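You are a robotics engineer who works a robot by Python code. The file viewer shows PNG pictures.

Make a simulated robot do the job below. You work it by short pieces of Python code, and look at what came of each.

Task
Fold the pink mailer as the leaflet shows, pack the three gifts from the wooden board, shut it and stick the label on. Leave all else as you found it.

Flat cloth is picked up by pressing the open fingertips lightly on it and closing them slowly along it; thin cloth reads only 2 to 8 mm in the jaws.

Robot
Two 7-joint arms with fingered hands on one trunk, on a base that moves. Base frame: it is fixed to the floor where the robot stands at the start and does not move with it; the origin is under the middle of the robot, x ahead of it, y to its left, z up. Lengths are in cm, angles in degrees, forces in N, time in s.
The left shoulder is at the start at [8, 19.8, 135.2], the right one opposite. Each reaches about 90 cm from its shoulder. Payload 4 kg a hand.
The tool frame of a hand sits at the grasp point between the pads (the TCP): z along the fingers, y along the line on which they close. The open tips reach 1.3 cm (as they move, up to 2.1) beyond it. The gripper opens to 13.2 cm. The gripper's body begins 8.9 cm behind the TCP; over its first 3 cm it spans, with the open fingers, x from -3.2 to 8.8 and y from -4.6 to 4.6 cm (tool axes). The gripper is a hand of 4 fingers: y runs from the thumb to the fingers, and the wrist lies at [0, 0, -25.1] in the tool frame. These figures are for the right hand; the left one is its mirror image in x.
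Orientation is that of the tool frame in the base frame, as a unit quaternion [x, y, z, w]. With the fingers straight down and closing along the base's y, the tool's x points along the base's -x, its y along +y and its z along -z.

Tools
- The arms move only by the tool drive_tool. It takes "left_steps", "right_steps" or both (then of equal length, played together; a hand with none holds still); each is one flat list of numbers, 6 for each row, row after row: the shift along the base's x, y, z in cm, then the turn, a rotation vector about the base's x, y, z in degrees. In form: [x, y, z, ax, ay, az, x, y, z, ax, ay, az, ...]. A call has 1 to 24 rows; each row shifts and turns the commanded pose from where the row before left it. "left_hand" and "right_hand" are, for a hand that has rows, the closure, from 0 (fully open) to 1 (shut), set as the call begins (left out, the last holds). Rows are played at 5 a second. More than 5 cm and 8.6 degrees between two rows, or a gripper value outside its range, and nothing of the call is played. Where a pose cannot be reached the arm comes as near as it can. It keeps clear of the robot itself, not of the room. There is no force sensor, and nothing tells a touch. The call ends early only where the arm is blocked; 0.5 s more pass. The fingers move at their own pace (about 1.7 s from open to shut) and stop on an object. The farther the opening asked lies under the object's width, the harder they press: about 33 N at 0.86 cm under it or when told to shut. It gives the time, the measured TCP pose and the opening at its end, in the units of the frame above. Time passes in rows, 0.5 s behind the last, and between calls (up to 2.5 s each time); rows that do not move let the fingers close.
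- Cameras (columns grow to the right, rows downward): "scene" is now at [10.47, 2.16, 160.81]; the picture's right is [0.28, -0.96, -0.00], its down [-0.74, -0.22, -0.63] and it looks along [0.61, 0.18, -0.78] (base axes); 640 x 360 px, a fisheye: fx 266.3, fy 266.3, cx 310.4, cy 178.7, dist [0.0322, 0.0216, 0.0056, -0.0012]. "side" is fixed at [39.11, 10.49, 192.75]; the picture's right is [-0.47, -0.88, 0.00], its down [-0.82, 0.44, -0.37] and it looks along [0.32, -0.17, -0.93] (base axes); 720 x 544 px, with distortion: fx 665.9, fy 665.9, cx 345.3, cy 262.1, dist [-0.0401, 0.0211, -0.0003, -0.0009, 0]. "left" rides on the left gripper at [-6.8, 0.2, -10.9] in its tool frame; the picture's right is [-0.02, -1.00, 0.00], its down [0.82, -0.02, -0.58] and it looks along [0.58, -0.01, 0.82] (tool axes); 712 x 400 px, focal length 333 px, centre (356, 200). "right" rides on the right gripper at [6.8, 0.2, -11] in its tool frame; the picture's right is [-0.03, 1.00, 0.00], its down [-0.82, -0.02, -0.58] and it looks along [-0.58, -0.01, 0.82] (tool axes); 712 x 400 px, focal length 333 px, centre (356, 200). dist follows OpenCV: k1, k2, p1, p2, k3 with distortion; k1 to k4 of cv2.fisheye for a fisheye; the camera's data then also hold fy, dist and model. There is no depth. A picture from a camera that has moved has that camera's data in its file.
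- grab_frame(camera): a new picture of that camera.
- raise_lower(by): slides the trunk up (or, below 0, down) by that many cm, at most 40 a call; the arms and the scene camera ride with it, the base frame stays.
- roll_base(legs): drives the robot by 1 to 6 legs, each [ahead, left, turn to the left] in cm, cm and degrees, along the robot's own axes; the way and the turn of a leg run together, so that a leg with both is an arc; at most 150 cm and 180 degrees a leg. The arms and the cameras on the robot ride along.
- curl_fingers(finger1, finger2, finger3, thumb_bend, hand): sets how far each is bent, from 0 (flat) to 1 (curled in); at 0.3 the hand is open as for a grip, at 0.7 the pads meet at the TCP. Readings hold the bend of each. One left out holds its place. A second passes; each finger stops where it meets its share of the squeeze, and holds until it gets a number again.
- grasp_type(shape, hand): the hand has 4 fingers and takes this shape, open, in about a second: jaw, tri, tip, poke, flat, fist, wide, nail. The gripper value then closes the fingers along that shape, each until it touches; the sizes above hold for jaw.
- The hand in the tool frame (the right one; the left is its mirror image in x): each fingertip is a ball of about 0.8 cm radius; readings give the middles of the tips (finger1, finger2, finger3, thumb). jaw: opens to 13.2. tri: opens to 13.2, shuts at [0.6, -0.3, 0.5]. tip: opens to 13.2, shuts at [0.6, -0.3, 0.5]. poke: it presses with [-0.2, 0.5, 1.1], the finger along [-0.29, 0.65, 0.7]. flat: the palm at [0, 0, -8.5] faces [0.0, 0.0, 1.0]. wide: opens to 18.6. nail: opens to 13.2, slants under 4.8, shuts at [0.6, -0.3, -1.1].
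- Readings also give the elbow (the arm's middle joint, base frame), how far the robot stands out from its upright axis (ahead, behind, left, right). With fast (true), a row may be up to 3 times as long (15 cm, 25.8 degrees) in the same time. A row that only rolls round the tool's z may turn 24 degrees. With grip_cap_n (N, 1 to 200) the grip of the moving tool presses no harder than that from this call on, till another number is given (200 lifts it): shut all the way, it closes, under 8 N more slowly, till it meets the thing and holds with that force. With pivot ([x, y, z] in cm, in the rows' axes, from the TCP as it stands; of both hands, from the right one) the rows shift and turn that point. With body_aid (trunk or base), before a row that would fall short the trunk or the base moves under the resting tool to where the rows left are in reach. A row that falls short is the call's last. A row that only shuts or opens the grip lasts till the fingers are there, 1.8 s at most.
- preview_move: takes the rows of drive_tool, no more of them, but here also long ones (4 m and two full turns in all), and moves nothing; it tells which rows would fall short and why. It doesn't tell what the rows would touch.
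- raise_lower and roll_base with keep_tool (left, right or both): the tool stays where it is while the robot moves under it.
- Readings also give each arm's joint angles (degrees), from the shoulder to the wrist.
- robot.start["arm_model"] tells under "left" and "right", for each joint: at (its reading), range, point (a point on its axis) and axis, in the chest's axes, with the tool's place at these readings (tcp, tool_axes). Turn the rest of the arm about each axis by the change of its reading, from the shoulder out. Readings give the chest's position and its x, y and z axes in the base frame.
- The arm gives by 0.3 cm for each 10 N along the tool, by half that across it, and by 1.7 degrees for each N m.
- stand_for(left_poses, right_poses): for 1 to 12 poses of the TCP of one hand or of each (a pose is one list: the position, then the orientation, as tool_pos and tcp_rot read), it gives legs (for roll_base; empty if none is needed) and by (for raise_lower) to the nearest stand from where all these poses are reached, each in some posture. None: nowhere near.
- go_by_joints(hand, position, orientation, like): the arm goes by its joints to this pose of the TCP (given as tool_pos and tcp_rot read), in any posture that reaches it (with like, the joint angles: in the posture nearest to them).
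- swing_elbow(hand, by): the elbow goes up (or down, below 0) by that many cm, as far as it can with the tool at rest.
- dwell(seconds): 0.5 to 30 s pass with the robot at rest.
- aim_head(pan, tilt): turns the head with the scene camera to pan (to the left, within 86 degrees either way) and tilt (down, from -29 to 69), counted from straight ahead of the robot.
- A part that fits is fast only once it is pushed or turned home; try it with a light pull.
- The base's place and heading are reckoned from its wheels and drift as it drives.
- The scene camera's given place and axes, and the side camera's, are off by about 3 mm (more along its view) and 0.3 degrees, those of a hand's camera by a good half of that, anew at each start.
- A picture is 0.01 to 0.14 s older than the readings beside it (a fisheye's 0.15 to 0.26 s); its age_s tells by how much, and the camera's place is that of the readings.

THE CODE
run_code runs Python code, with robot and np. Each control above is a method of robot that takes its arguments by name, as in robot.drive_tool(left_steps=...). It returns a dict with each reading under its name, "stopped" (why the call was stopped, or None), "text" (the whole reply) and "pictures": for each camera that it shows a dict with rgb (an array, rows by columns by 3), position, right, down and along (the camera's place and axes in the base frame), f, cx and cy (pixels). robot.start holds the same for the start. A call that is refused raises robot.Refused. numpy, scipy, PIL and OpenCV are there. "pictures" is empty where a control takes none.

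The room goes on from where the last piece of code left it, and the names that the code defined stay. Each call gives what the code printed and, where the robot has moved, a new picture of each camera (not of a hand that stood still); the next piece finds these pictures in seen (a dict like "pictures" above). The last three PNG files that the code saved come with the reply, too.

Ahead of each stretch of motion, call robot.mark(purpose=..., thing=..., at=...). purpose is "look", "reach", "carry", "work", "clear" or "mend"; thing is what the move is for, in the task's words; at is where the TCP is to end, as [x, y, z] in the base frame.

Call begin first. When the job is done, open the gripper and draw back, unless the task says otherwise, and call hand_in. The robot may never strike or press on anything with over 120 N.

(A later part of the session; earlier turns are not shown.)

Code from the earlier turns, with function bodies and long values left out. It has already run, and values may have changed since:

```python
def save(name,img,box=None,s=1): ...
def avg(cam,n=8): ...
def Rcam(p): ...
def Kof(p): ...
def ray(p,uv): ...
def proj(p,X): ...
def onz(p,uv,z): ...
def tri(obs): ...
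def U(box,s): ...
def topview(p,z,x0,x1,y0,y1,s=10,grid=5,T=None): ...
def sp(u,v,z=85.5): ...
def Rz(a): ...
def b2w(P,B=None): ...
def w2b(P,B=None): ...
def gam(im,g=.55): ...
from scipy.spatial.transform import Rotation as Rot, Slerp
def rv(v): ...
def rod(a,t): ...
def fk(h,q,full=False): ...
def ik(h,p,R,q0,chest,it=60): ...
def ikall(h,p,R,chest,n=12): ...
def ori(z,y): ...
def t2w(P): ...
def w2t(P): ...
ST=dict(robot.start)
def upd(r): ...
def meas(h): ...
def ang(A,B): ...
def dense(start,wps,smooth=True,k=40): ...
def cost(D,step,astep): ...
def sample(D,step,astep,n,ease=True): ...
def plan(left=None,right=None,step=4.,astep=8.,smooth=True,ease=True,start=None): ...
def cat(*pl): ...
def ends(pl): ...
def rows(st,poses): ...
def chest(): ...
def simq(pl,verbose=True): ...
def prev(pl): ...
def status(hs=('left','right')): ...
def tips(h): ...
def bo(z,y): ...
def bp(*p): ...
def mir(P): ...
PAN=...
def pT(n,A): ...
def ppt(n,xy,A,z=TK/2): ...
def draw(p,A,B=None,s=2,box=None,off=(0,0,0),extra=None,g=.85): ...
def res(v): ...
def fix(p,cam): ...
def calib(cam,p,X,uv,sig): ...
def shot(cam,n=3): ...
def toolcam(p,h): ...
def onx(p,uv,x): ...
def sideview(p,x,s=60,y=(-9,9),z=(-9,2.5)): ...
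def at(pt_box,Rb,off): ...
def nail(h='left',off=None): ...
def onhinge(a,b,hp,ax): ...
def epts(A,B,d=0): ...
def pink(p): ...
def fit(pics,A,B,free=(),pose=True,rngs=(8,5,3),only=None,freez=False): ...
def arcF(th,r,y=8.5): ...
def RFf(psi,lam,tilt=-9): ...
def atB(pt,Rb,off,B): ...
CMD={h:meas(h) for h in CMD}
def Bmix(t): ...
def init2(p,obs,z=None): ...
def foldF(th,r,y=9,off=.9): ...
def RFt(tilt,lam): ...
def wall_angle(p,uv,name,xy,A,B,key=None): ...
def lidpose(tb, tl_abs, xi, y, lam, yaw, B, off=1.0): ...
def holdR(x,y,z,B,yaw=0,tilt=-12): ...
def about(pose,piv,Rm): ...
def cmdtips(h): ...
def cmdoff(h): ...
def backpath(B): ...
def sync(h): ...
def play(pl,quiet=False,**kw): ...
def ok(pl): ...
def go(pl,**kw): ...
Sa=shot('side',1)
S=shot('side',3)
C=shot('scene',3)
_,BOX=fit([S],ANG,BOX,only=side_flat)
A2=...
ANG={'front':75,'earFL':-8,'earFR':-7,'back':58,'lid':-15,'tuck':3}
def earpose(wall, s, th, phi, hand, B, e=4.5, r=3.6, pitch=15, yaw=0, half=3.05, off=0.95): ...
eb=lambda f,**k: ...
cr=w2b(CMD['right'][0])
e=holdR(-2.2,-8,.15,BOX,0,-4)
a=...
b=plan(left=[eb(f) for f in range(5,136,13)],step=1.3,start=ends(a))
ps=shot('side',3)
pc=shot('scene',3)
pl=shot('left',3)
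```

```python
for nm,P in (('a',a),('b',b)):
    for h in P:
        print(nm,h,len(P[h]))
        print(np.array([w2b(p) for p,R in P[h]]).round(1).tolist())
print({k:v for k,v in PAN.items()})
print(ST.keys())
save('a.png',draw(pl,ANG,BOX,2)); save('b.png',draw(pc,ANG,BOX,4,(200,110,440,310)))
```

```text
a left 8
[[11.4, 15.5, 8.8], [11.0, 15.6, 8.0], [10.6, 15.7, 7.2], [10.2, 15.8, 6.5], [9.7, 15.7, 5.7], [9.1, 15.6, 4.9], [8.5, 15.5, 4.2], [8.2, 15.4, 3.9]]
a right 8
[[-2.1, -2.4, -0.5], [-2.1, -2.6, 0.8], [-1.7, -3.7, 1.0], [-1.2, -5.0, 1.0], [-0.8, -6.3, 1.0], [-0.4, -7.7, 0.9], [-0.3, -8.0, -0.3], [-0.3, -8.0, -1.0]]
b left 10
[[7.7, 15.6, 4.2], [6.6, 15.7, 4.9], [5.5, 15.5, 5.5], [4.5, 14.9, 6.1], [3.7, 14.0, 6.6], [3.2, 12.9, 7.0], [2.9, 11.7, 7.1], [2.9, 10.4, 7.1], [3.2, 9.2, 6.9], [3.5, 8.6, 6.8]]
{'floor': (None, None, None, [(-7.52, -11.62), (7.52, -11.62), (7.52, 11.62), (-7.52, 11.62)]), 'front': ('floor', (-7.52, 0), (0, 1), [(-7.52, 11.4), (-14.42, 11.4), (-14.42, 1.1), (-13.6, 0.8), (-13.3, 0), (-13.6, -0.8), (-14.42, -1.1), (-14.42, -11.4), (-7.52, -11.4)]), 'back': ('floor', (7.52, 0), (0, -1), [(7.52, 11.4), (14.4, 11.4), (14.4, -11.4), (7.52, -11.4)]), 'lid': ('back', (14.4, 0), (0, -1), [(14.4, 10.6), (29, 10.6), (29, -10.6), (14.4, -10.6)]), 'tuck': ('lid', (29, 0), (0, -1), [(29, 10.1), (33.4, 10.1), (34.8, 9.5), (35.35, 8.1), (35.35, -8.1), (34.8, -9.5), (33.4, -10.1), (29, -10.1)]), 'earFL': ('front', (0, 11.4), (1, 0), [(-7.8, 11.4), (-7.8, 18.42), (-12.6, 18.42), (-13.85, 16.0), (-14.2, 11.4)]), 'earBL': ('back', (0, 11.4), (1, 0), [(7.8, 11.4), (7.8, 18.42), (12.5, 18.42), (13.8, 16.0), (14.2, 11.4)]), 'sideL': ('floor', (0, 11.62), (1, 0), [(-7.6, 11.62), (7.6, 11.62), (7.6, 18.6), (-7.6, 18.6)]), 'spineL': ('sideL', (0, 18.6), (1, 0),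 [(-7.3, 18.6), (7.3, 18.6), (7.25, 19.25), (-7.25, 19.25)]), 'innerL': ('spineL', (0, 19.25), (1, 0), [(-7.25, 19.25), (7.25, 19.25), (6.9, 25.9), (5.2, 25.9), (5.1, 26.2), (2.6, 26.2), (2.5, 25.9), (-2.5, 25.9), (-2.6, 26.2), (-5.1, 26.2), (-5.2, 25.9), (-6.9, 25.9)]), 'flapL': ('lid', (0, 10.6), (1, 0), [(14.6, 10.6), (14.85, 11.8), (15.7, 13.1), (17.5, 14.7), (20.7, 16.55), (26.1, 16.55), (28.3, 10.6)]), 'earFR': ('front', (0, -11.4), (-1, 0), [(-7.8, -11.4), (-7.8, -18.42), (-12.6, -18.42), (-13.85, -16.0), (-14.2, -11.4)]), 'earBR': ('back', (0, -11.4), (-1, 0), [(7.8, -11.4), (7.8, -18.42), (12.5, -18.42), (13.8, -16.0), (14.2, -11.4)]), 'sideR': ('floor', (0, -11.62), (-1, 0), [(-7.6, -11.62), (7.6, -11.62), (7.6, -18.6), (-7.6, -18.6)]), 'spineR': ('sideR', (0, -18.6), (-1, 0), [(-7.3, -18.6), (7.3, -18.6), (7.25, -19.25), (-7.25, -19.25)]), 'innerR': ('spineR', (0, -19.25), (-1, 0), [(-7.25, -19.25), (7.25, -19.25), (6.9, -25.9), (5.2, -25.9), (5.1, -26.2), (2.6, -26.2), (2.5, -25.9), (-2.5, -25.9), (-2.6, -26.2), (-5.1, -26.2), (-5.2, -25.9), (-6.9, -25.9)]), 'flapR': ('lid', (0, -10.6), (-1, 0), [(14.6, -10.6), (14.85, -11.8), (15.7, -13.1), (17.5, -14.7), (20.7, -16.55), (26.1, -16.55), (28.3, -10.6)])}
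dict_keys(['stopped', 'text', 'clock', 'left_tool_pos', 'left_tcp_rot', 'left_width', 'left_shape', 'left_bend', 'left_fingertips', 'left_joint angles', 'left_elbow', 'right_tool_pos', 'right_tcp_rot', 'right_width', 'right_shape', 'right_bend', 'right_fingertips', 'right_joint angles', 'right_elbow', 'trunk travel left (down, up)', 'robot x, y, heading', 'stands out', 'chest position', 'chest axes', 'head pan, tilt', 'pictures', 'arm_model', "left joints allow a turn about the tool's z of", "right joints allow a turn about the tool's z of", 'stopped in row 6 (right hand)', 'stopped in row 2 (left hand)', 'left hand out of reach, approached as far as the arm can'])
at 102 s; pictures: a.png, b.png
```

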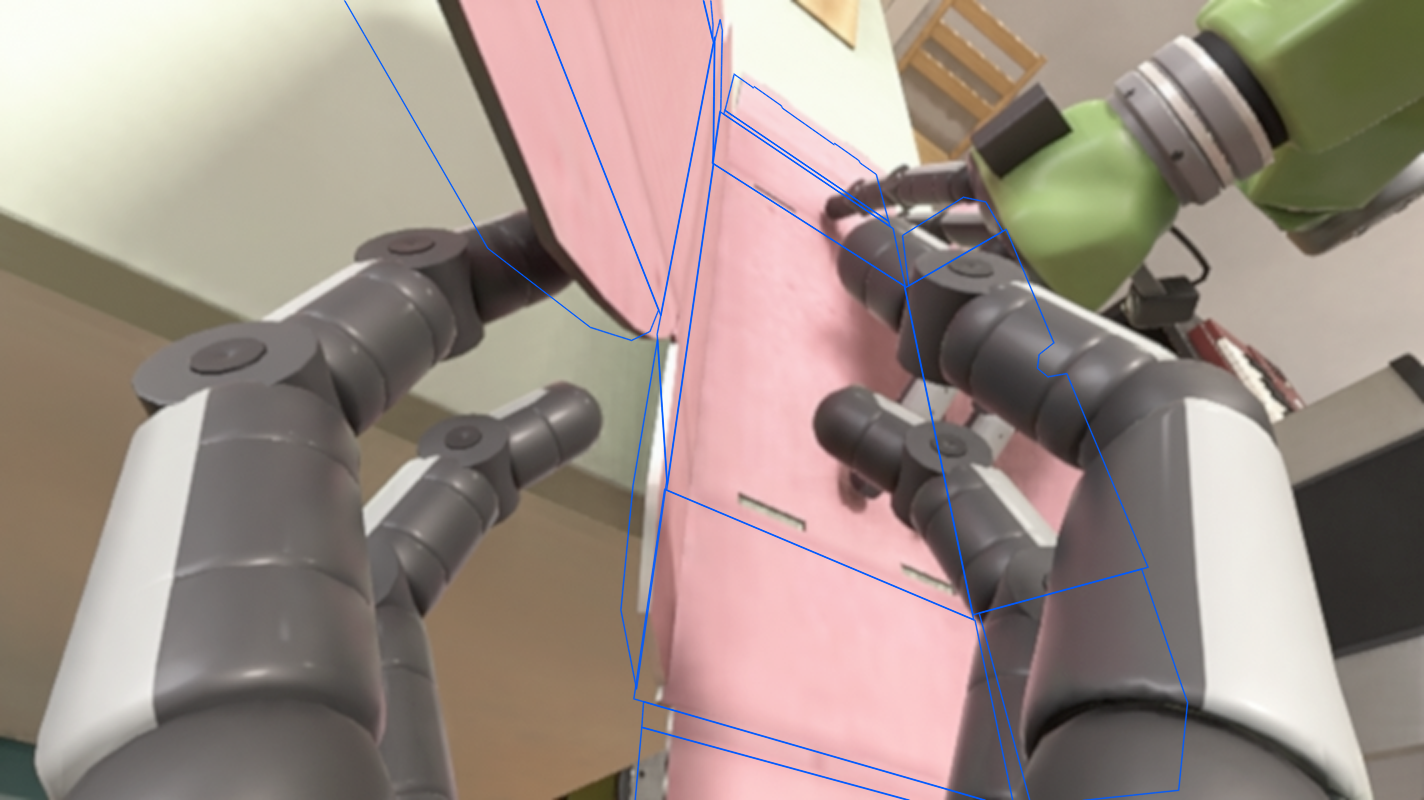

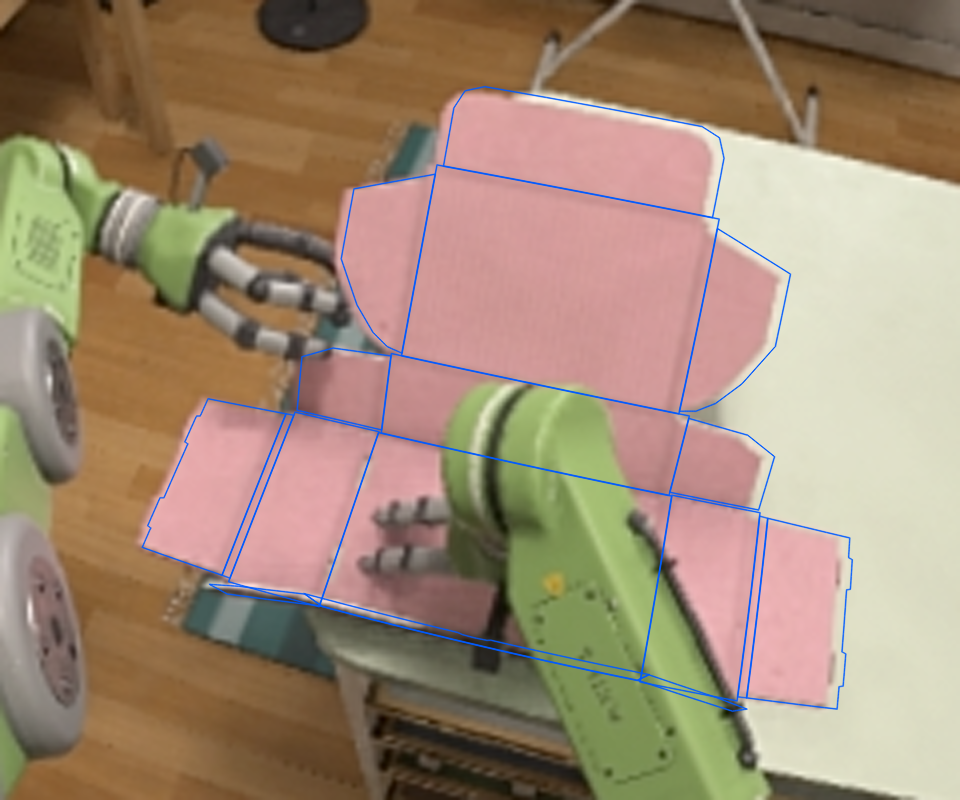

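```python
robot.mark(purpose='reach',thing='back-left ear of the pink mailer',at=a['left'][-1][0].tolist())
r=go(a)
ps=shot('side',3); pc=shot('scene',3); pl=shot('left',3)
A2,B2=fit([ps,pc],ANG,BOX,free=['back','lid'])
save('a.png',draw(pl,A2,B2,2)); save('b.png',draw(pc,A2,B2,4,(200,110,440,310))); save('c.png',draw(ps,A2,B2,2,(0,200,400,544)))
```

```text
left box [ 8.18 15.51  3.75] err [ 0.01  0.08 -0.1 ] [-0.3 -0.3  0.1] w 4.51 q [34, 13, 31, 37, 123, -146, 69] elb [47.0, 62.0, 107.0]
right box [-0.38 -7.98 -0.23] err [-0.07  0.02  0.74] [ 0.3  0.  -0.1] w 18.58 q [-30, -21, 61, 66, 133, 128, 72] elb [30.0, 18.0, 106.0]
fit n [74, 112] med 0.53 dpose [-0.05  0.83 -0.  ] 0.15 {'back': np.float64(58.3), 'lid': np.float64(-12.0)}
at 105 s; pictures: scene, right, left, side, a.png, b.png, c.png
```

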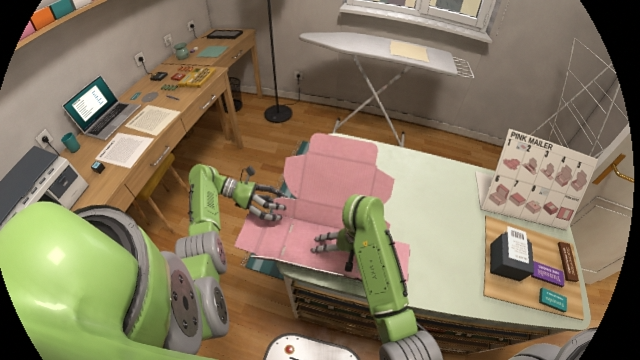

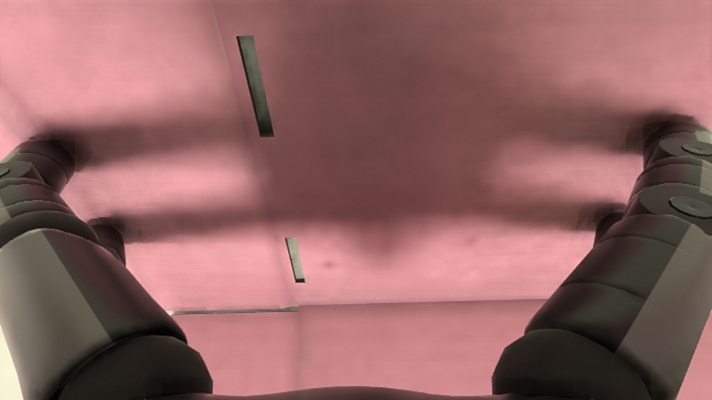

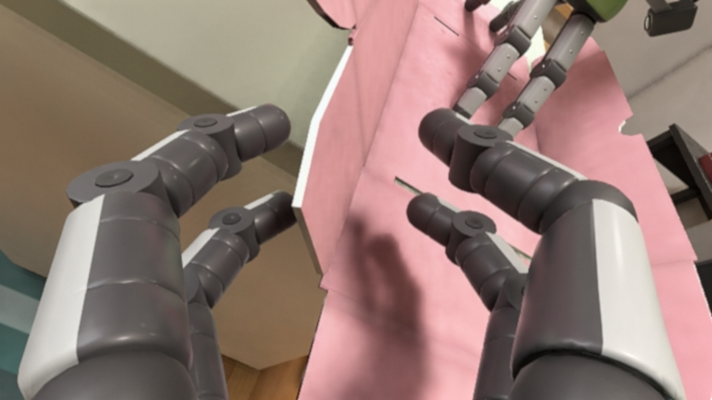

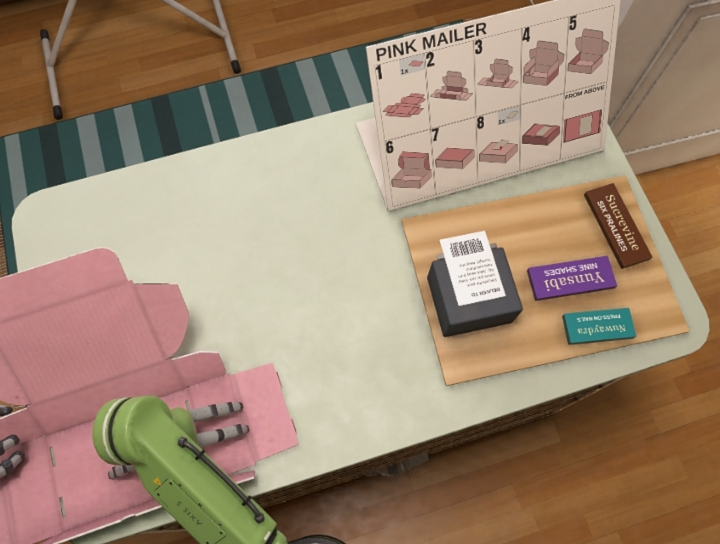

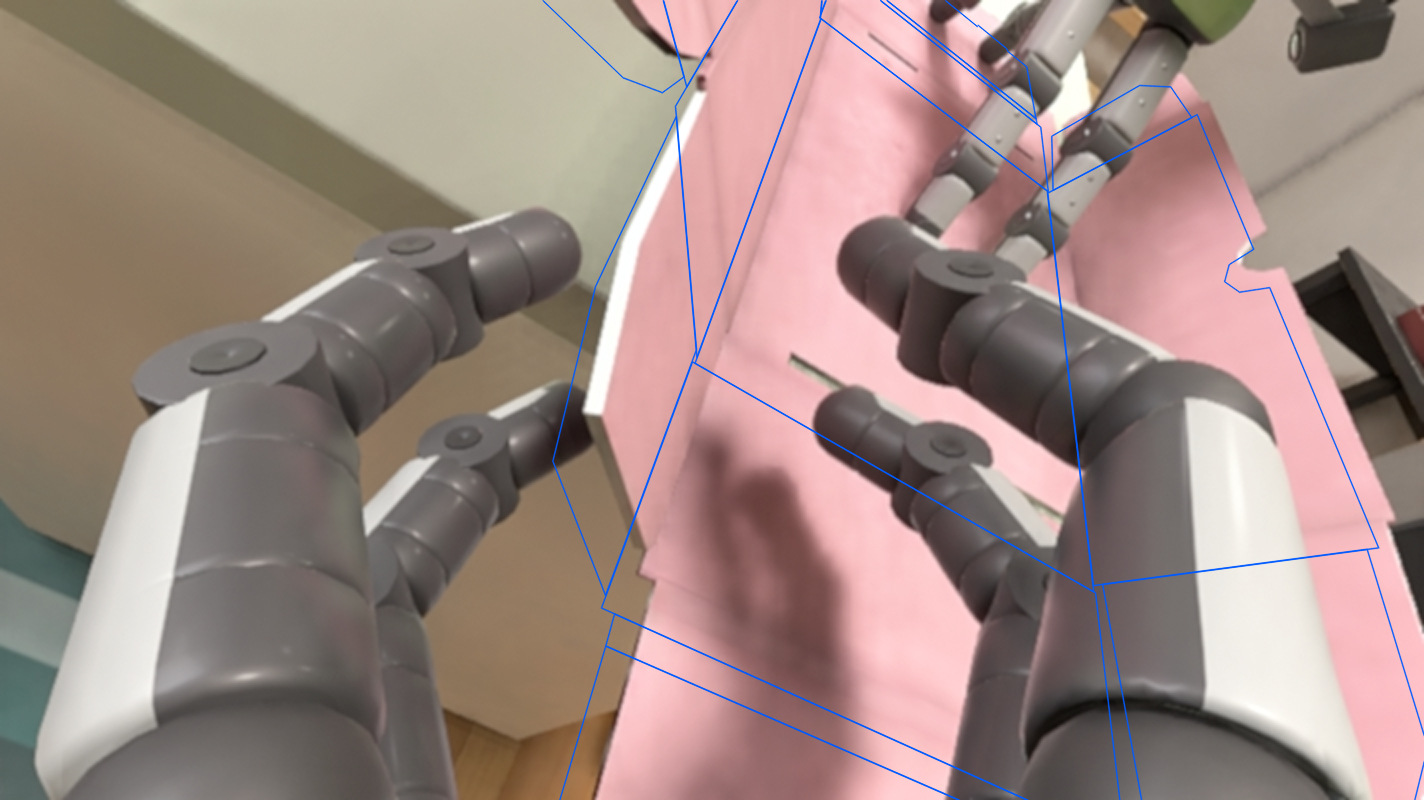

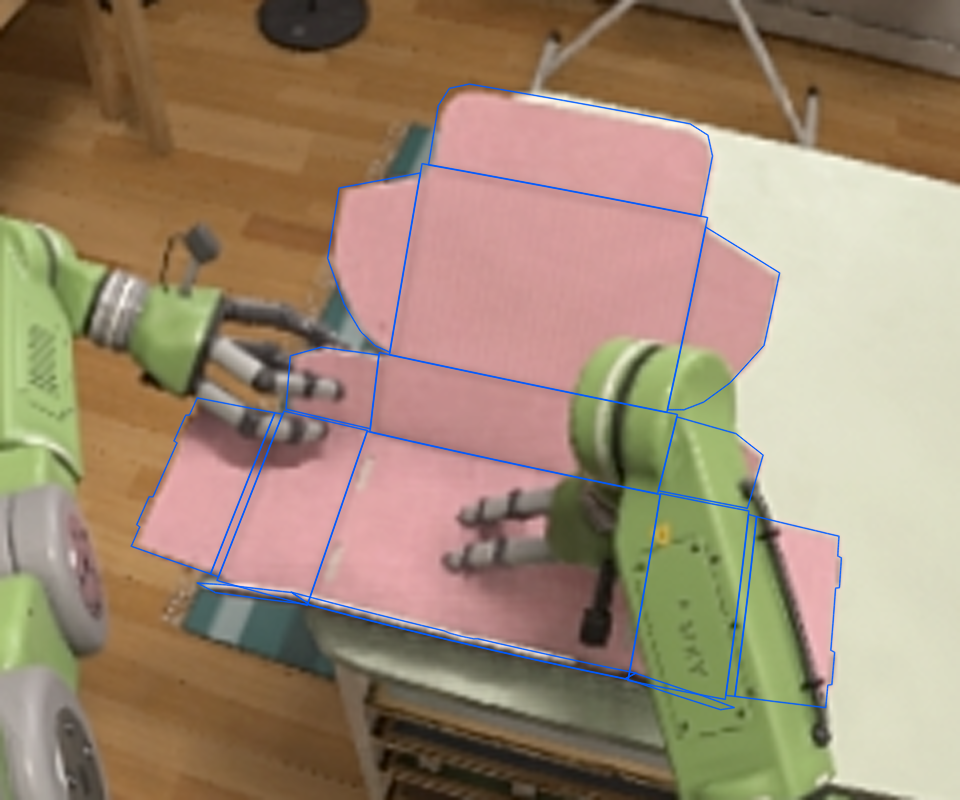

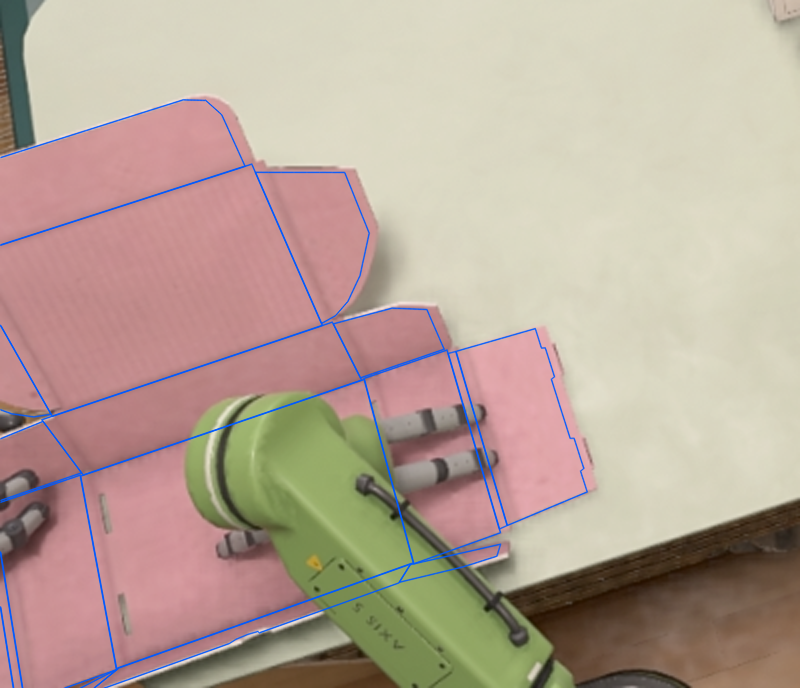

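```python
robot.mark(purpose='work',thing='back-left ear of the pink mailer',at=b['left'][-1][0].tolist())
r=go(b)
ps=shot('side',3); pc=shot('scene',3); pl=shot('left',3)
A2={**ANG,'earBL':135}
save('a.png',draw(pl,A2,BOX,2)); save('b.png',draw(pc,A2,BOX,4,(200,110,440,310))); save('c.png',draw(ps,A2,BOX,2,(0,200,400,544)))
```

```text
left box [3.61 8.65 6.8 ] err [0.1  0.03 0.04] [-0.3 -0.3  0.1] w 4.45 q [29, -12, 51, 52, 126, -145, 79] elb [40.0, 58.0, 104.0]
at 107 s; pictures: scene, left, side, a.png, b.png, c.png
```

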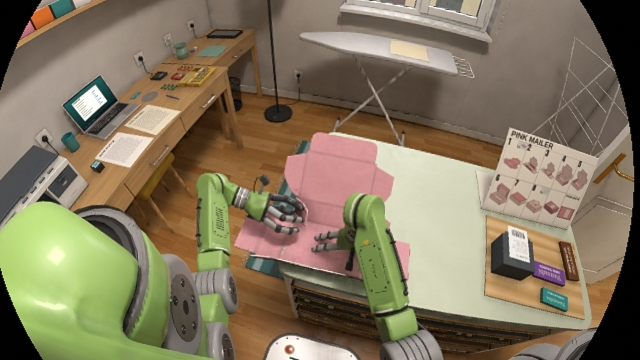

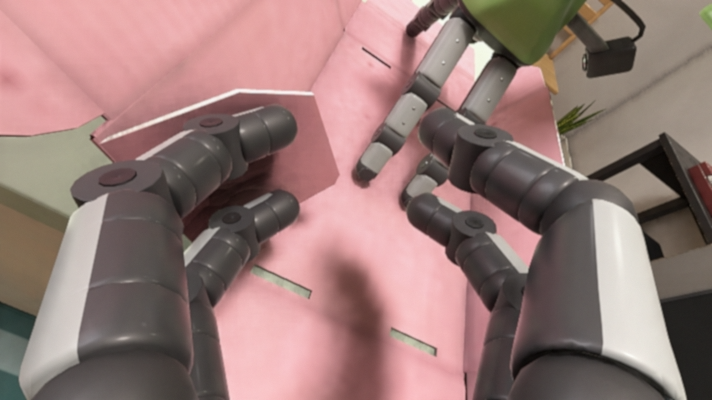

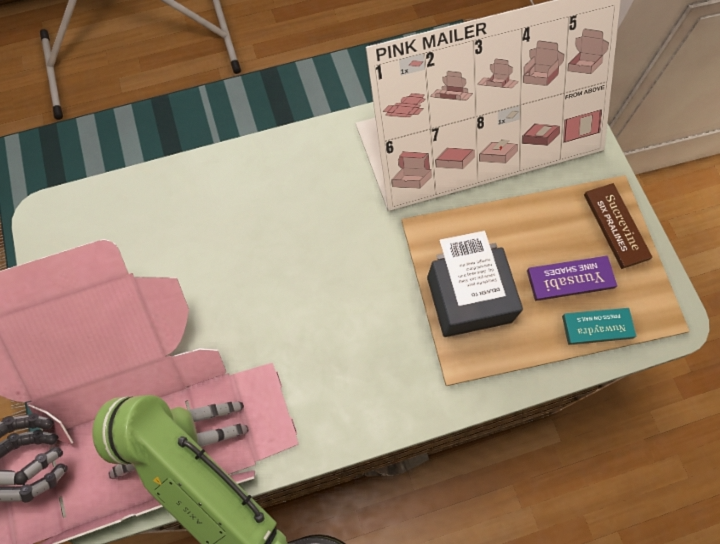

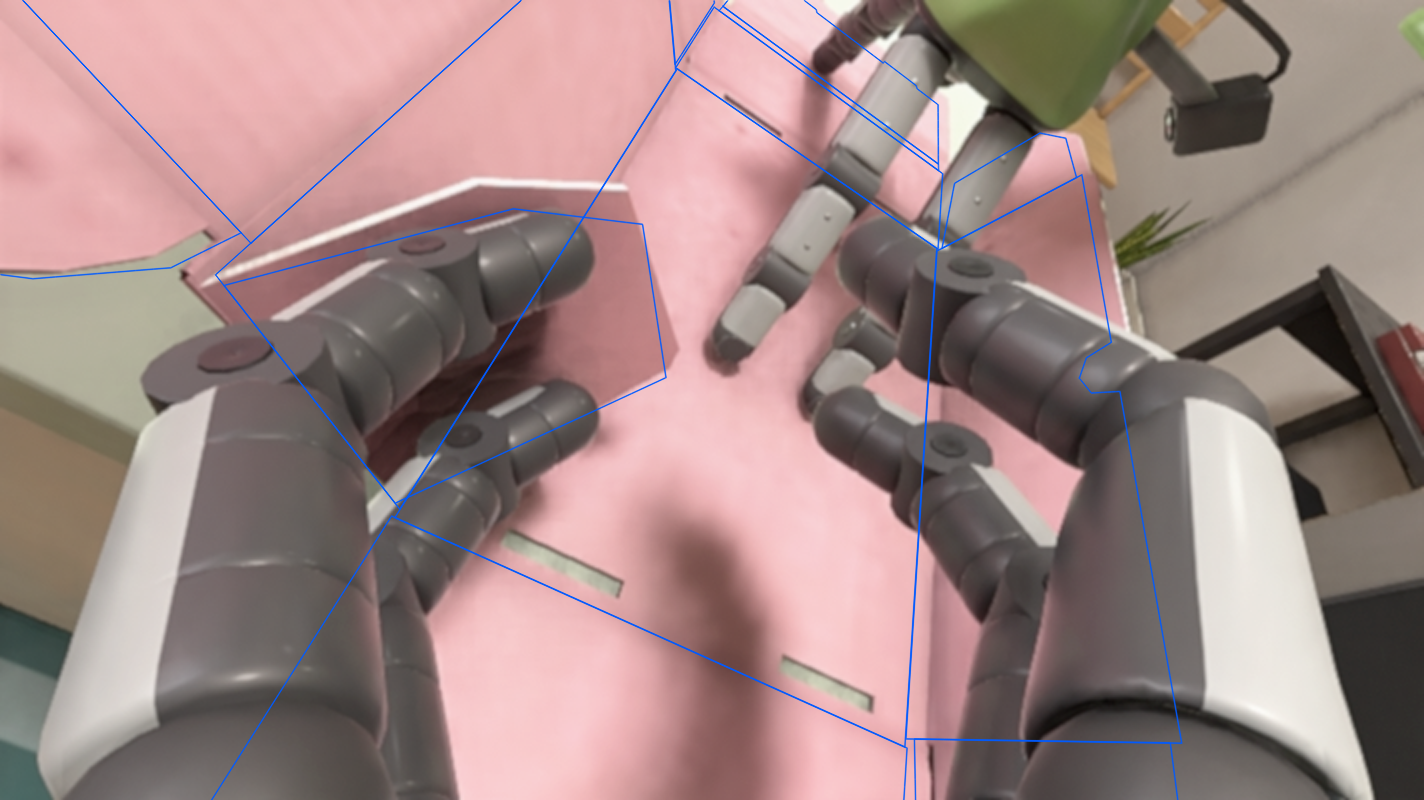

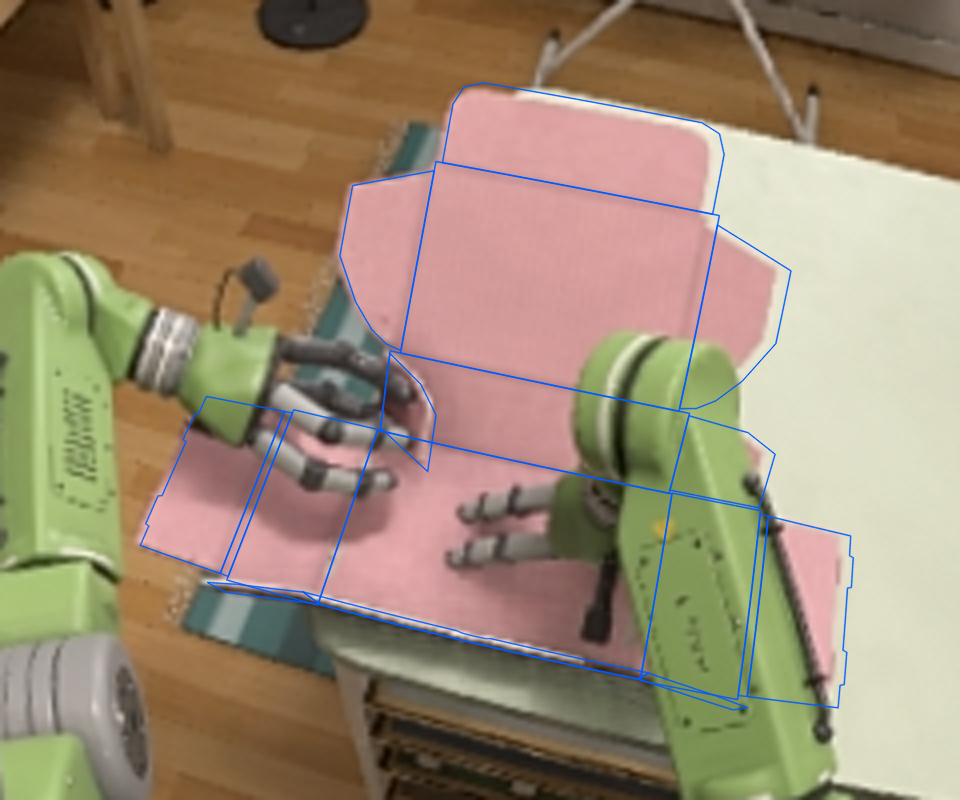

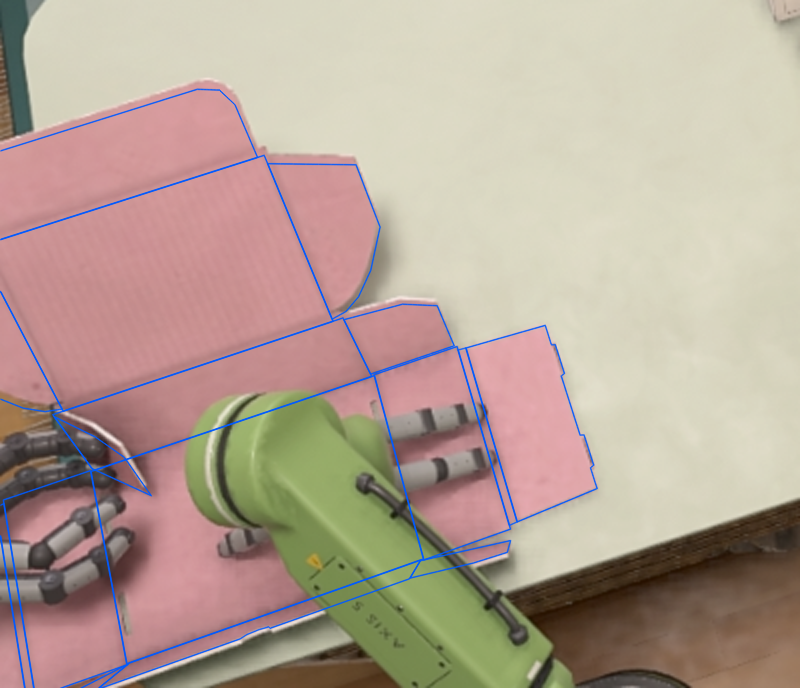

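```python
TC=np.array([[1.8,.8,0],[-1.8,.8,0],[1.8,-.8,0],[-1.8,-.8,0]])
def earpush(wall,s,th,phi,B,e=4.4,r=3.6,pitch=15,yaw=0,off=.95):
    t,f=np.radians([th,phi]); er=np.array([wall*np.cos(t),0,np.sin(t)]); en=np.array([-wall*np.sin(t),0,np.cos(t)]); ey=np.array([0,s,0.])
    nrm=np.sin(f)*ey-np.cos(f)*en
    M=np.array([wall*7.52,0,.1])+r*er+(11.4+e*np.cos(f))*ey+e*np.sin(f)*en
    p_,y_=np.radians([pitch,yaw]); z=-(np.cos(p_)*(np.cos(y_)*ey+np.sin(y_)*en)+np.sin(p_)*er)
    R=ori(z,-wall*en); sup=(-(TC@R.T)@nrm).max()
    return atB(M+nrm*(off+sup),R,[0,0,.5],B)
ef=lambda f,**k: earpush(-1,1,75,f,BOX,**{'yaw':-15,**k})
Rm=Rz(-BOX[1])@Rot.from_matrix([eb(70)[1],ef(0)[1]]).mean().as_matrix()
a=plan(left=[eb(100),eb(72,off=1.3),at([-2,19,7.5],Rm,[0,0,0]),(b2w([-8.5,20.6,6]),ef(0)[1]),ef(-20,e=6.2),ef(-14)],step=3.5)
b=plan(left=[ef(f) for f in (0,20,40,60,80,100,118,135)],step=1.8,start=ends(a))
for P in (a,b): print(np.array([w2b(p) for p,R in P['left']]).round(1).tolist())
simq(cat(a,b)); print(ok(cat(a,b)))
```

```text
[[3.0, 10.2, 7.1], [3.5, 13.5, 6.8], [2.5, 15.7, 6.9], [0.4, 17.6, 7.3], [-1.8, 18.9, 7.5], [-3.9, 19.8, 7.3], [-6.3, 20.5, 6.8], [-8.4, 20.6, 6.1], [-10.9, 19.4, 4.3], [-12.4, 17.0, 2.7], [-11.4, 15.7, 2.9]]
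[[-10.7, 16.1, 3.1], [-9.0, 16.6, 3.6], [-7.4, 16.4, 4.0], [-5.9, 15.6, 4.4], [-4.8, 14.3, 4.7], [-4.1, 12.7, 4.9], [-4.0, 11.0, 4.9], [-4.3, 10.2, 4.8]]
left n 19 ikerr 1.25 end [  44.  -42.   89.   20.  121. -136.    4.] min [  31.  -42.   52.    3.  121. -163.    4.] max [  64.   -6.   94.   49.  137. -136.   83.]
PREVIEW: left hand would fall short: row 7, 8 (row 7: joint 4, 6 at its end (1 is at the shoulder); short by 0.7 cm and 2.0 degrees; another posture of the arm reaches the last pose; with body_aid the robot looks for a place from which the rows are in reach)
left fingertips at the last pose, as now bent (base frame): [[61.9, 46.1, 93.2], [63.2, 46.8, 89.9], [57.4, 46.3, 87.9], [56.4, 45.5, 91.3]]
False
at 107 s; pictures: scene, side
```

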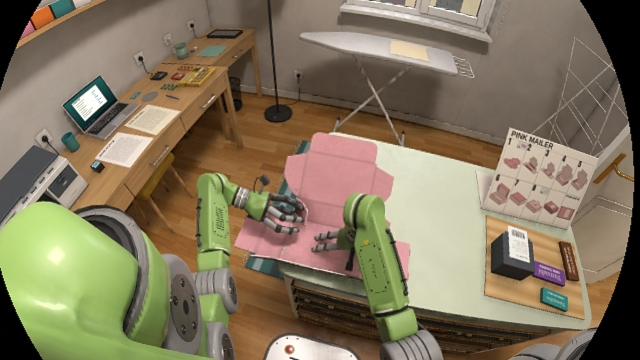

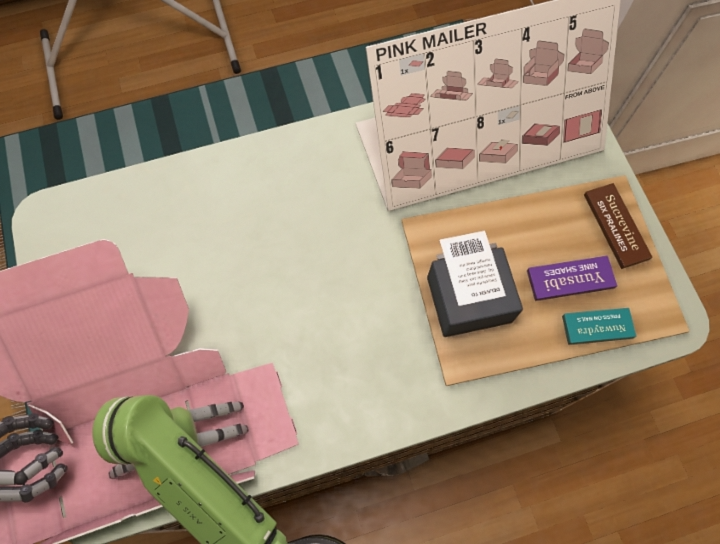

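```python
am=robot.start['arm_model']
for h in ('left','right'):
    js=am[h]['joints'] if 'joints' in am[h] else am[h]
    try: print(h,[j['range'] for j in js])
    except Exception as e: print(am[h])
def earpush2(wall,s,th,phi,B,R,e=4.4,r=3.6,off=.95):
    t,f=np.radians([th,phi]); er=np.array([wall*np.cos(t),0,np.sin(t)]); en=np.array([-wall*np.sin(t),0,np.cos(t)]); ey=np.array([0,s,0.])
    nrm=np.sin(f)*ey-np.cos(f)*en
    M=np.array([wall*7.52,0,.1])+r*er+(11.4+e*np.cos(f))*ey+e*np.sin(f)*en
    sup=(-(TC@R.T)@nrm).max()
    return atB(M+nrm*(off+sup),R,[0,0,.5],B)
def sideR(s,yaw,pitch,roll):
    # hand on side s pointing to the middle; yaw>0: points away from the robot; roll>0: tool y lifted
    y_,p_,r_=np.radians([yaw,pitch,roll]); z=np.array([np.sin(y_)*np.cos(p_),-s*np.cos(y_)*np.cos(p_),-np.sin(p_)])
    R=ori(z,[1,0,0] if abs(yaw)<1e-9 else [np.cos(y_),s*np.sin(y_),0]); up=np.cross(R[:,2],R[:,1]); up*=np.sign(up[2])
    return ori(z,np.cos(r_)*R[:,1]+np.sin(r_)*up)
for yaw,pit,roll in [(15,15,15),(25,15,15),(25,25,15),(35,20,10),(25,20,0),(15,30,15),(35,30,15)]:
    R=sideR(1,yaw,pit,roll); ef=lambda f,**k: earpush2(-1,1,75,f,BOX,R,**k)
    Rm=Rz(-BOX[1])@Rot.from_matrix([eb(70)[1],ef(0)[1]]).mean().as_matrix()
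    a=plan(left=[eb(100),eb(72,off=1.3),at([-2,18,9],Rm,[0,0,0]),(b2w([-8.5,20.,7.5]),ef(0)[1]),ef(-22,e=6.2),ef(-14)],step=3.5)
    b=plan(left=[ef(f) for f in (0,20,40,60,80,100,118,135)],step=1.8,start=ends(a))
    print(yaw,pit,roll); simq(cat(a,b)); print(ok(cat(a,b)))
```

```text
{'at': [6.83, -44.67, 85.48, 71.21, 58.76, -146.32, 141.93], 'range': [[-107.0, 107.0], [-66.0, 124.0], [-26.0, 95.0], [2.0, 147.0], [-164.0, 164.0], [-164.0, 164.0], [-172.0, 172.0]], 'point': [[7.86, 19.73, 10.03], [7.87, 19.73, 0.02], [-3.85, 18.33, -11.93], [9.77, 19.96, -22.27], [20.1, 21.2, -21.94], [39.19, 23.48, -14.15], [39.2, 23.49, -21.15]], 'axis': [[-0.001, -0.0001, 1.0], [0.1189, -0.9929, 0.0], [0.1189, -0.9929, 0.0], [0.1189, -0.9929, 0.0], [-0.9201, -0.1102, -0.3758], [-0.6831, -0.5341, 0.4982], [-0.002, -0.0011, 1.0]], 'slides': [False, False, False, False, False, False, False], 'tcp': [39.24, 23.51, -39.28], 'tool_axes': [[-1.0, 0.0007, -0.002], [0.0007, 1.0, 0.0011], [0.002, 0.0011, -1.0]], 'A': array([[-9.99999495e-04, -9.99999495e-05,  9.99999495e-01],
       [ 1.18900736e-01, -9.92906146e-01,  0.00000000e+00],
       [ 1.18900736e-01, -9.92906146e-01,  0.00000000e+00],
       [ 1.18900736e-01, -9.92906146e-01,  0.00000000e+00],
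       [-9.20121306e-01, -1.10202552e-01, -3.75808702e-01],
       [-6.83068696e-01, -5.34075524e-01,  4.98177169e-01],
       [-1.99999479e-03, -1.09999713e-03,  9.99997395e-01]]), 'P': array([[ 7.860e+00,  1.973e+01,  1.003e+01],
       [ 7.870e+00,  1.973e+01,  2.000e-02],
       [-3.850e+00,  1.833e+01, -1.193e+01],
       [ 9.770e+00,  1.996e+01, -2.227e+01],
       [ 2.010e+01,  2.120e+01, -2.194e+01],
       [ 3.919e+01,  2.348e+01, -1.415e+01],
       [ 3.920e+01,  2.349e+01, -2.115e+01]]), 'lo': array([-107.,  -66.,  -26.,    2., -164., -164., -172.]), 'hi': array([107., 124.,  95., 147., 164., 164., 172.])}
{'at': [-12.06, -50.08, 87.95, 80.19, 105.82, 163.86, 27.89], 'range': [[-107.0, 107.0], [-66.0, 124.0], [-26.0, 95.0], [2.0, 147.0], [-164.0, 164.0], [-164.0, 164.0], [-172.0, 172.0]], 'point': [[7.86, -19.77, 10.02], [7.87, -19.77, 0.02], [-4.72, -22.46, -10.77], [8.15, -19.71, -21.8], [18.24, -17.56, -20.38], [36.13, -13.73, -10.61], [36.14, -13.73, -17.61]], 'axis': [[0.001, 0.0001, -1.0], [0.209, -0.9779, 0.0001], [0.209, -0.9779, 0.0001], [0.209, -0.9779, 0.0001], [0.8625, 0.1844, 0.4712], [0.766, 0.4051, -0.4992], [0.0012, 0.0002, -1.0]], 'slides': [False, False, False, False, False, False, False], 'tcp': [36.16, -13.73, -35.74], 'tool_axes': [[-1.0, 0.0, -0.0012], [0.0, 1.0, 0.0002], [0.0012, 0.0002, -1.0]], 'A': array([[ 9.99999495e-04,  9.99999495e-05, -9.99999495e-01],
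       [ 2.09003196e-01, -9.77914952e-01,  1.00001529e-04],
       [ 2.09003196e-01, -9.77914952e-01,  1.00001529e-04],
       [ 2.09003196e-01, -9.77914952e-01,  1.00001529e-04],
       [ 8.62526286e-01,  1.84405620e-01,  4.71214360e-01],
       [ 7.65976006e-01,  4.05087311e-01, -4.99184363e-01],
       [ 1.19999911e-03,  1.99999852e-04, -9.99999260e-01]]), 'P': array([[ 7.860e+00, -1.977e+01,  1.002e+01],
       [ 7.870e+00, -1.977e+01,  2.000e-02],
       [-4.720e+00, -2.246e+01, -1.077e+01],
       [ 8.150e+00, -1.971e+01, -2.180e+01],
       [ 1.824e+01, -1.756e+01, -2.038e+01],
       [ 3.613e+01, -1.373e+01, -1.061e+01],
       [ 3.614e+01, -1.373e+01, -1.761e+01]]), 'lo': array([-107.,  -66.,  -26.,    2., -164., -164., -172.]), 'hi': array([107., 124.,  95., 147., 164., 164., 172.])}
15 15 15
left n 19 ikerr 1.82 end [  42.  -42.   88.   25.  119. -138.   11.] min [  31.  -42.   52.    3.  119. -163.   11.] max [  61.   -7.   94.   49.  138. -138.   83.]
PREVIEW: left hand would fall short: row 7, 8 (row 7: joint 3, 4, 6 at its end (1 is at the shoulder); short by 2.3 cm and 7.0 degrees; another posture of the arm reaches the last pose; with body_aid the robot looks for a place from which the rows are in reach)
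left fingertips at the last pose, as now bent (base frame): [[62.1, 45.8, 93.0], [63.1, 46.7, 89.7], [57.2, 46.5, 88.1], [56.4, 45.5, 91.5]]
False
25 15 15
left n 19 ikerr 0.33 end [  45.  -51.   82.   43.  117. -129.   11.] min [  31.  -51.   52.   19.  117. -163.   11.] max [  67.   -7.   94.   49.  137. -129.   83.]
PREVIEW: left hand would fall short: row 8, 17 (row 8: joint 3, 6 at its end (1 is at the shoulder); short by 0.6 cm and 1.0 degrees; another posture of the arm reaches the last pose; with body_aid the robot looks for a place from which the rows are in reach)
left fingertips at the last pose, as now bent (base frame): [[62.1, 46.2, 93.0], [63.0, 47.3, 89.7], [57.2, 46.1, 88.1], [56.6, 45.0, 91.5]]
False
25 25 15
left n 19 ikerr 0.02 end [  42.  -50.   72.   65.  109. -128.   21.] min [  31.  -54.   52.   39.  109. -163.   21.] max [  64.   -7.   90.   65.  135. -128.   83.]
PREVIEW: left hand would fall short: row 16 (row 16: the arm would meet the robot's body; short by 0.5 cm and 0.0 degrees; another posture of the arm reaches the last pose; with body_aid the robot looks for a place from which the rows are in reach)
left fingertips at the last pose, as now bent (base frame): [[62.3, 45.9, 92.9], [63.0, 47.5, 89.7], [57.2, 46.5, 88.3], [56.7, 44.9, 91.5]]
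False
35 20 10
left n 20 ikerr 0.02 end [  46.  -49.   55.   81.  110. -120.   25.] min [  31.  -53.   52.   43.  110. -163.   25.] max [  72.   -7.   73.   81.  141. -120.   83.]
PREVIEW: left hand would fall short: row 18 (row 18: the arm would meet the robot's body; short by 0.8 cm and 0.0 degrees; another posture of the arm reaches the last pose; with body_aid the robot looks for a place from which the rows are in reach)
left fingertips at the last pose, as now bent (base frame): [[62.2, 46.5, 92.7], [62.5, 47.9, 89.4], [56.9, 45.6, 88.4], [56.9, 44.3, 91.7]]
False
25 20 0
left n 19 ikerr 0.02 end [  43.  -52.   78.   54.  112. -128.   30.] min [  31.  -54.   52.   30.  112. -163.   30.] max [  66.   -7.   94.   54.  136. -128.   83.]
PREVIEW: left hand would fall short: row 16 (row 16: the arm would meet the robot's body; short by 0.7 cm and 0.0 degrees; another posture of the arm reaches the last pose; with body_aid the robot looks for a place from which the rows are in reach)
left fingertips at the last pose, as now bent (base frame): [[62.5, 46.3, 92.2], [62.4, 47.4, 88.8], [56.5, 45.8, 88.8], [56.9, 44.6, 92.2]]
False
15 30 15
left n 19 ikerr 0.96 end [  37.  -47.   80.   54.  108. -135.   23.] min [  31.  -52.   52.   22.  108. -163.   23.] max [  58.   -7.   94.   54.  136. -135.   83.]
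PREVIEW: left hand would fall short: row 7, 11 (row 7: joint 3, 6 at its end (1 is at the shoulder); short by 2.2 cm and 6.0 degrees; another posture of the arm reaches the last pose; with body_aid the robot looks for a place from which the rows are in reach)
left fingertips at the last pose, as now bent (base frame): [[62.3, 45.3, 92.7], [63.2, 47.0, 89.7], [57.3, 47.2, 88.4], [56.5, 45.4, 91.4]]
False
35 30 15
left n 20 ikerr 0.02 end [  41.  -41.   40.  100.  102. -121.   32.] min [  31.  -48.   40.   43.  102. -163.   32.] max [  68.   -7.   63.  100.  135. -121.   83.]
True
at 107 s; pictures: scene, side
```

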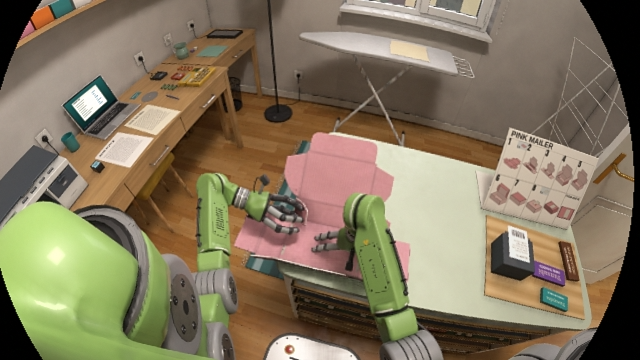

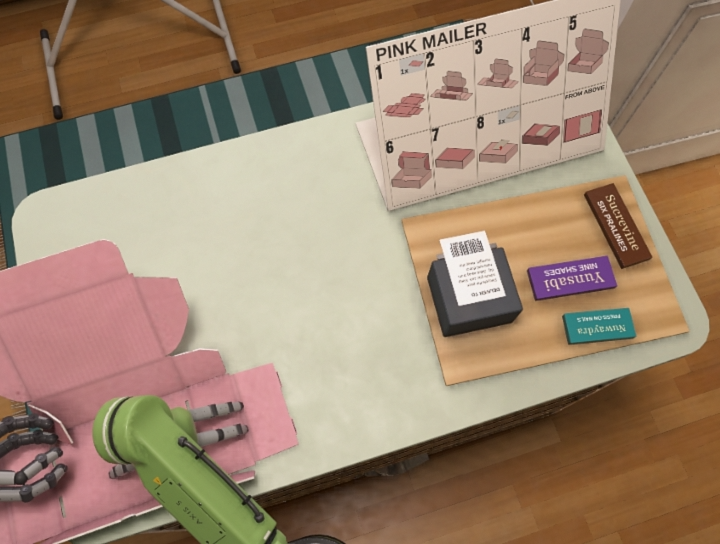

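```python
from matplotlib.path import Path as MPath
```

```text
Traceback (most recent call last):
  File "code65", line 1, in <module>
    from matplotlib.path import Path as MPath
ModuleNotFoundError: No module named 'matplotlib'
at 107 s; pictures: none, as the robot has not moved
```

```python
def finger2d(half,zt=.5):
    # tip, DIP, PIP, MCP as (y,z)
    mcp=np.array([2.6,-9.4]); tip=np.array([half,zt])
    ref=np.array([[3.05,.5],[3.7,-1.65],[5.0,-4.9]])
    v0=ref[0]-mcp; v1=tip-mcp; L0,L1=np.linalg.norm(v0),np.linalg.norm(v1)
    u0=v0/L0; n0=np.array([u0[1],-u0[0]]); u1=v1/L1; n1=np.array([u1[1],-u1[0]])
    k=np.clip(np.sqrt(max(10.9**2-L1**2,0)/(10.9**2-L0**2)),0,1.3)
    out=[mcp+((p-mcp)@u0)*L1/L0*u1+((p-mcp)@n0)*k*n1 for p in ref]
    return np.array(out+[mcp])
def handpts(h,half=.8,zt=.5,halfs=None):
    P=[];Rr=[];N=[]
    sx=1 if h=='right' else -1
    for nm,x,sy in (('f1',1.8,1),('f2',-1.8,1),('f3',-1.8,-1),('th',1.8,-1)):
        f=finger2d(*(halfs[nm] if halfs and nm in halfs else (half,zt)))
        for i,(r0,r1,n,lab) in enumerate(((.82,.9,3,'d'),(.9,.95,4,'m'),(.95,1.05,5,'p'))):
            for t in np.arange(n)/n:
                y,z=f[i]*(1-t)+f[i+1]*t; P.append([sx*x,sy*y,z]); Rr.append(r0+(r1-r0)*t); N.append(nm+('T' if i==0 and t==0 else lab))
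    for z,r in ((-12.6,3.7),(-15,3.9),(-18,3.9),(-21,4.2)):
        for y in ((-1.,1.) if z>-16 else (0,)): P.append([0,y,z]); Rr.append(r); N.append('palm')
    for x in(-1.8,1.8):
        for y in(-2.8,2.8): P.append([x,y,-10.3]); Rr.append(1.6); N.append('palm')
    for z in(-11,-13): P.append([-sx*4.4,0,z]); Rr.append(1.3); N.append('block')
    for x,z in((6.8,-11.2),(7.8,-12.6),(6,-14.5)): P.append([sx*x,0,z]); Rr.append(1.9); N.append('cam')
    P.append([0,0,-25.1]); Rr.append(6.5); N.append('wrist')
    return np.array(P),np.array(Rr),np.array(N)
def pdist(Xb,n,A):
    R,t=pT(n,A); L=(Xb-t)@R; poly=np.array(PAN[n][3],float); q=L[:,:2]; z=L[:,2]-.1
    a_=poly; b_=np.roll(poly,-1,0); d=b_-a_
    tt=np.clip(((q[:,None]-a_)*d).sum(2)/(d*d).sum(1),0,1); e=np.linalg.norm(q[:,None]-a_-tt[...,None]*d,axis=2).min(1)
    cr=((a_[:,1]>q[:,None,1])!=(b_[:,1]>q[:,None,1]))&(q[:,None,0]<a_[:,0]+(q[:,None,1]-a_[:,1])*d[:,0]/np.where(d[:,1]==0,1e-9,d[:,1]))
    e[cr.sum(1)%2==1]=0
    return np.hypot(e,z)-.1
def clear(h,pose,A,B=None,half=.8,zt=.5,thr=.6,halfs=None,table=True):
    B=B or BOX; P,Rr,N=handpts(h,half,zt,halfs); W=pose[0]+P@pose[1].T; Xb=(W-B[0])@Rz(B[1]); out={}
    for n in PAN:
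        d=pdist(Xb,n,A)-Rr; i=d.argmin()
        if d[i]<thr: out[n]=(str(N[i]),round(float(d[i]),1))
    if table:
        T=np.array([w2t(w) for w in W]); dx=np.maximum(-T[:,0],0); dy=np.maximum(T[:,1]-41.4,0); dz=np.maximum(W[:,2]-85.85,0)
        d=np.sqrt(dx**2+dy**2+dz**2)-Rr; i=d.argmin()
        if d[i]<thr: out['TABLE']=(str(N[i]),round(float(d[i]),1))
    return out
print(finger2d(.8).round(1).tolist(),finger2d(7.4).round(1).tolist(),finger2d(10.15,-1.25).round(1).tolist())
print(w2t(BOX[0]))
ANG.update(earBL=71,back=57)
for y0,p0,y1,p1,roll in [(30,25,15,25,15),(30,25,12,30,15),(35,30,20,30,15)]:
    def ef(f,**k):
        t=np.clip(f/135,0,1); return earpush2(-1,1,75,f,BOX,sideR(1,y0+(y1-y0)*t,p0+(p1-p0)*t,roll),**k)
    Rm=Rz(-BOX[1])@Rot.from_matrix([eb(70)[1],ef(0)[1]]).mean().as_matrix()
    a=plan(left=[eb(100),eb(72,off=1.3),at([-2,18,9],Rm,[0,0,0]),(b2w([-8.5,20.,7.5]),ef(0)[1]),ef(-22,e=6.2),ef(-14)],step=3.5)
    b=plan(left=[ef(f) for f in (0,20,40,60,80,100,118,135)],step=1.8,start=ends(a))
    print(y0,p0,y1,p1); simq(cat(a,b)); print(ok(cat(a,b)))
    for f in (-8,30,70,100,135): print(f,clear('left',ef(f),{**ANG,'earFL':f}))
    print([clear('left',p,ANG) for p in a['left']])
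```

```text
[[0.8, 0.5], [1.9, -1.5], [3.8, -4.4], [2.6, -9.4]] [[7.4, 0.5], [6.4, -1.6], [4.8, -4.8], [2.6, -9.4]] [[10.2, -1.2], [8.5, -3.0], [6.1, -5.6], [2.6, -9.4]]
[11.43803912 28.79202025 85.85018047]
30 25 15 25
left n 19 ikerr 0.02 end [  39.  -38.   65.   63.  119. -142.   30.] min [  31.  -53.   52.   43.  119. -163.   30.] max [  67.   -7.   78.   67.  137. -142.   83.]
True
-8 {'earFL': ('f1m', -0.5)}
30 {'earFL': ('f1T', 0.0)}
70 {'earFL': ('f1T', 0.0)}
100 {'earFL': ('thT', 0.0)}
135 {'front': ('thm', 0.2), 'earFL': ('thT', 0.0)}
[{'earBL': ('f2m', -0.9)}, {'earBL': ('f2T', -0.9)}, {'earBL': ('f1T', 0.2)}, {}, {}, {}, {}, {}, {'earFL': ('f1T', 0.4)}, {}, {'earFL': ('f1m', -0.2)}]
30 25 12 30
left n 19 ikerr 0.02 end [  37.  -38.   66.   64.  116. -144.   33.] min [  31.  -53.   52.   43.  116. -163.   30.] max [  67.   -7.   78.   67.  137. -144.   83.]
True
-8 {'earFL': ('f1m', -0.5)}
30 {'earFL': ('f1T', 0.0)}
70 {'earFL': ('f1T', 0.0)}
100 {'earFL': ('thT', 0.0)}
135 {'front': ('thm', 0.6), 'earFL': ('thT', 0.0)}
[{'earBL': ('f2m', -0.9)}, {'earBL': ('f2T', -0.9)}, {'earBL': ('f1T', 0.2)}, {}, {}, {}, {}, {}, {'earFL': ('f1T', 0.4)}, {}, {'earFL': ('f1m', -0.2)}]
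35 30 20 30
left n 20 ikerr 0.01 end [  39.  -33.   45.   87.  115. -140.   39.] min [  31.  -48.   45.   43.  115. -163.   38.] max [  68.   -7.   63.   91.  135. -140.   83.]
True
-8 {'earFL': ('f1m', -0.5)}
30 {'earFL': ('f1T', 0.0)}
70 {'earFL': ('f1T', 0.0)}
100 {'earFL': ('thT', 0.0)}
135 {'front': ('thm', 0.2), 'earFL': ('thm', -0.1)}
[{'earBL': ('f2m', -0.9)}, {'earBL': ('f2T', -0.9)}, {'earBL': ('f1T', 0.2)}, {}, {}, {}, {}, {}, {'earFL': ('f1T', 0.2)}, {}, {'earFL': ('f1m', -0.2)}]
at 107 s; pictures: scene, side
```

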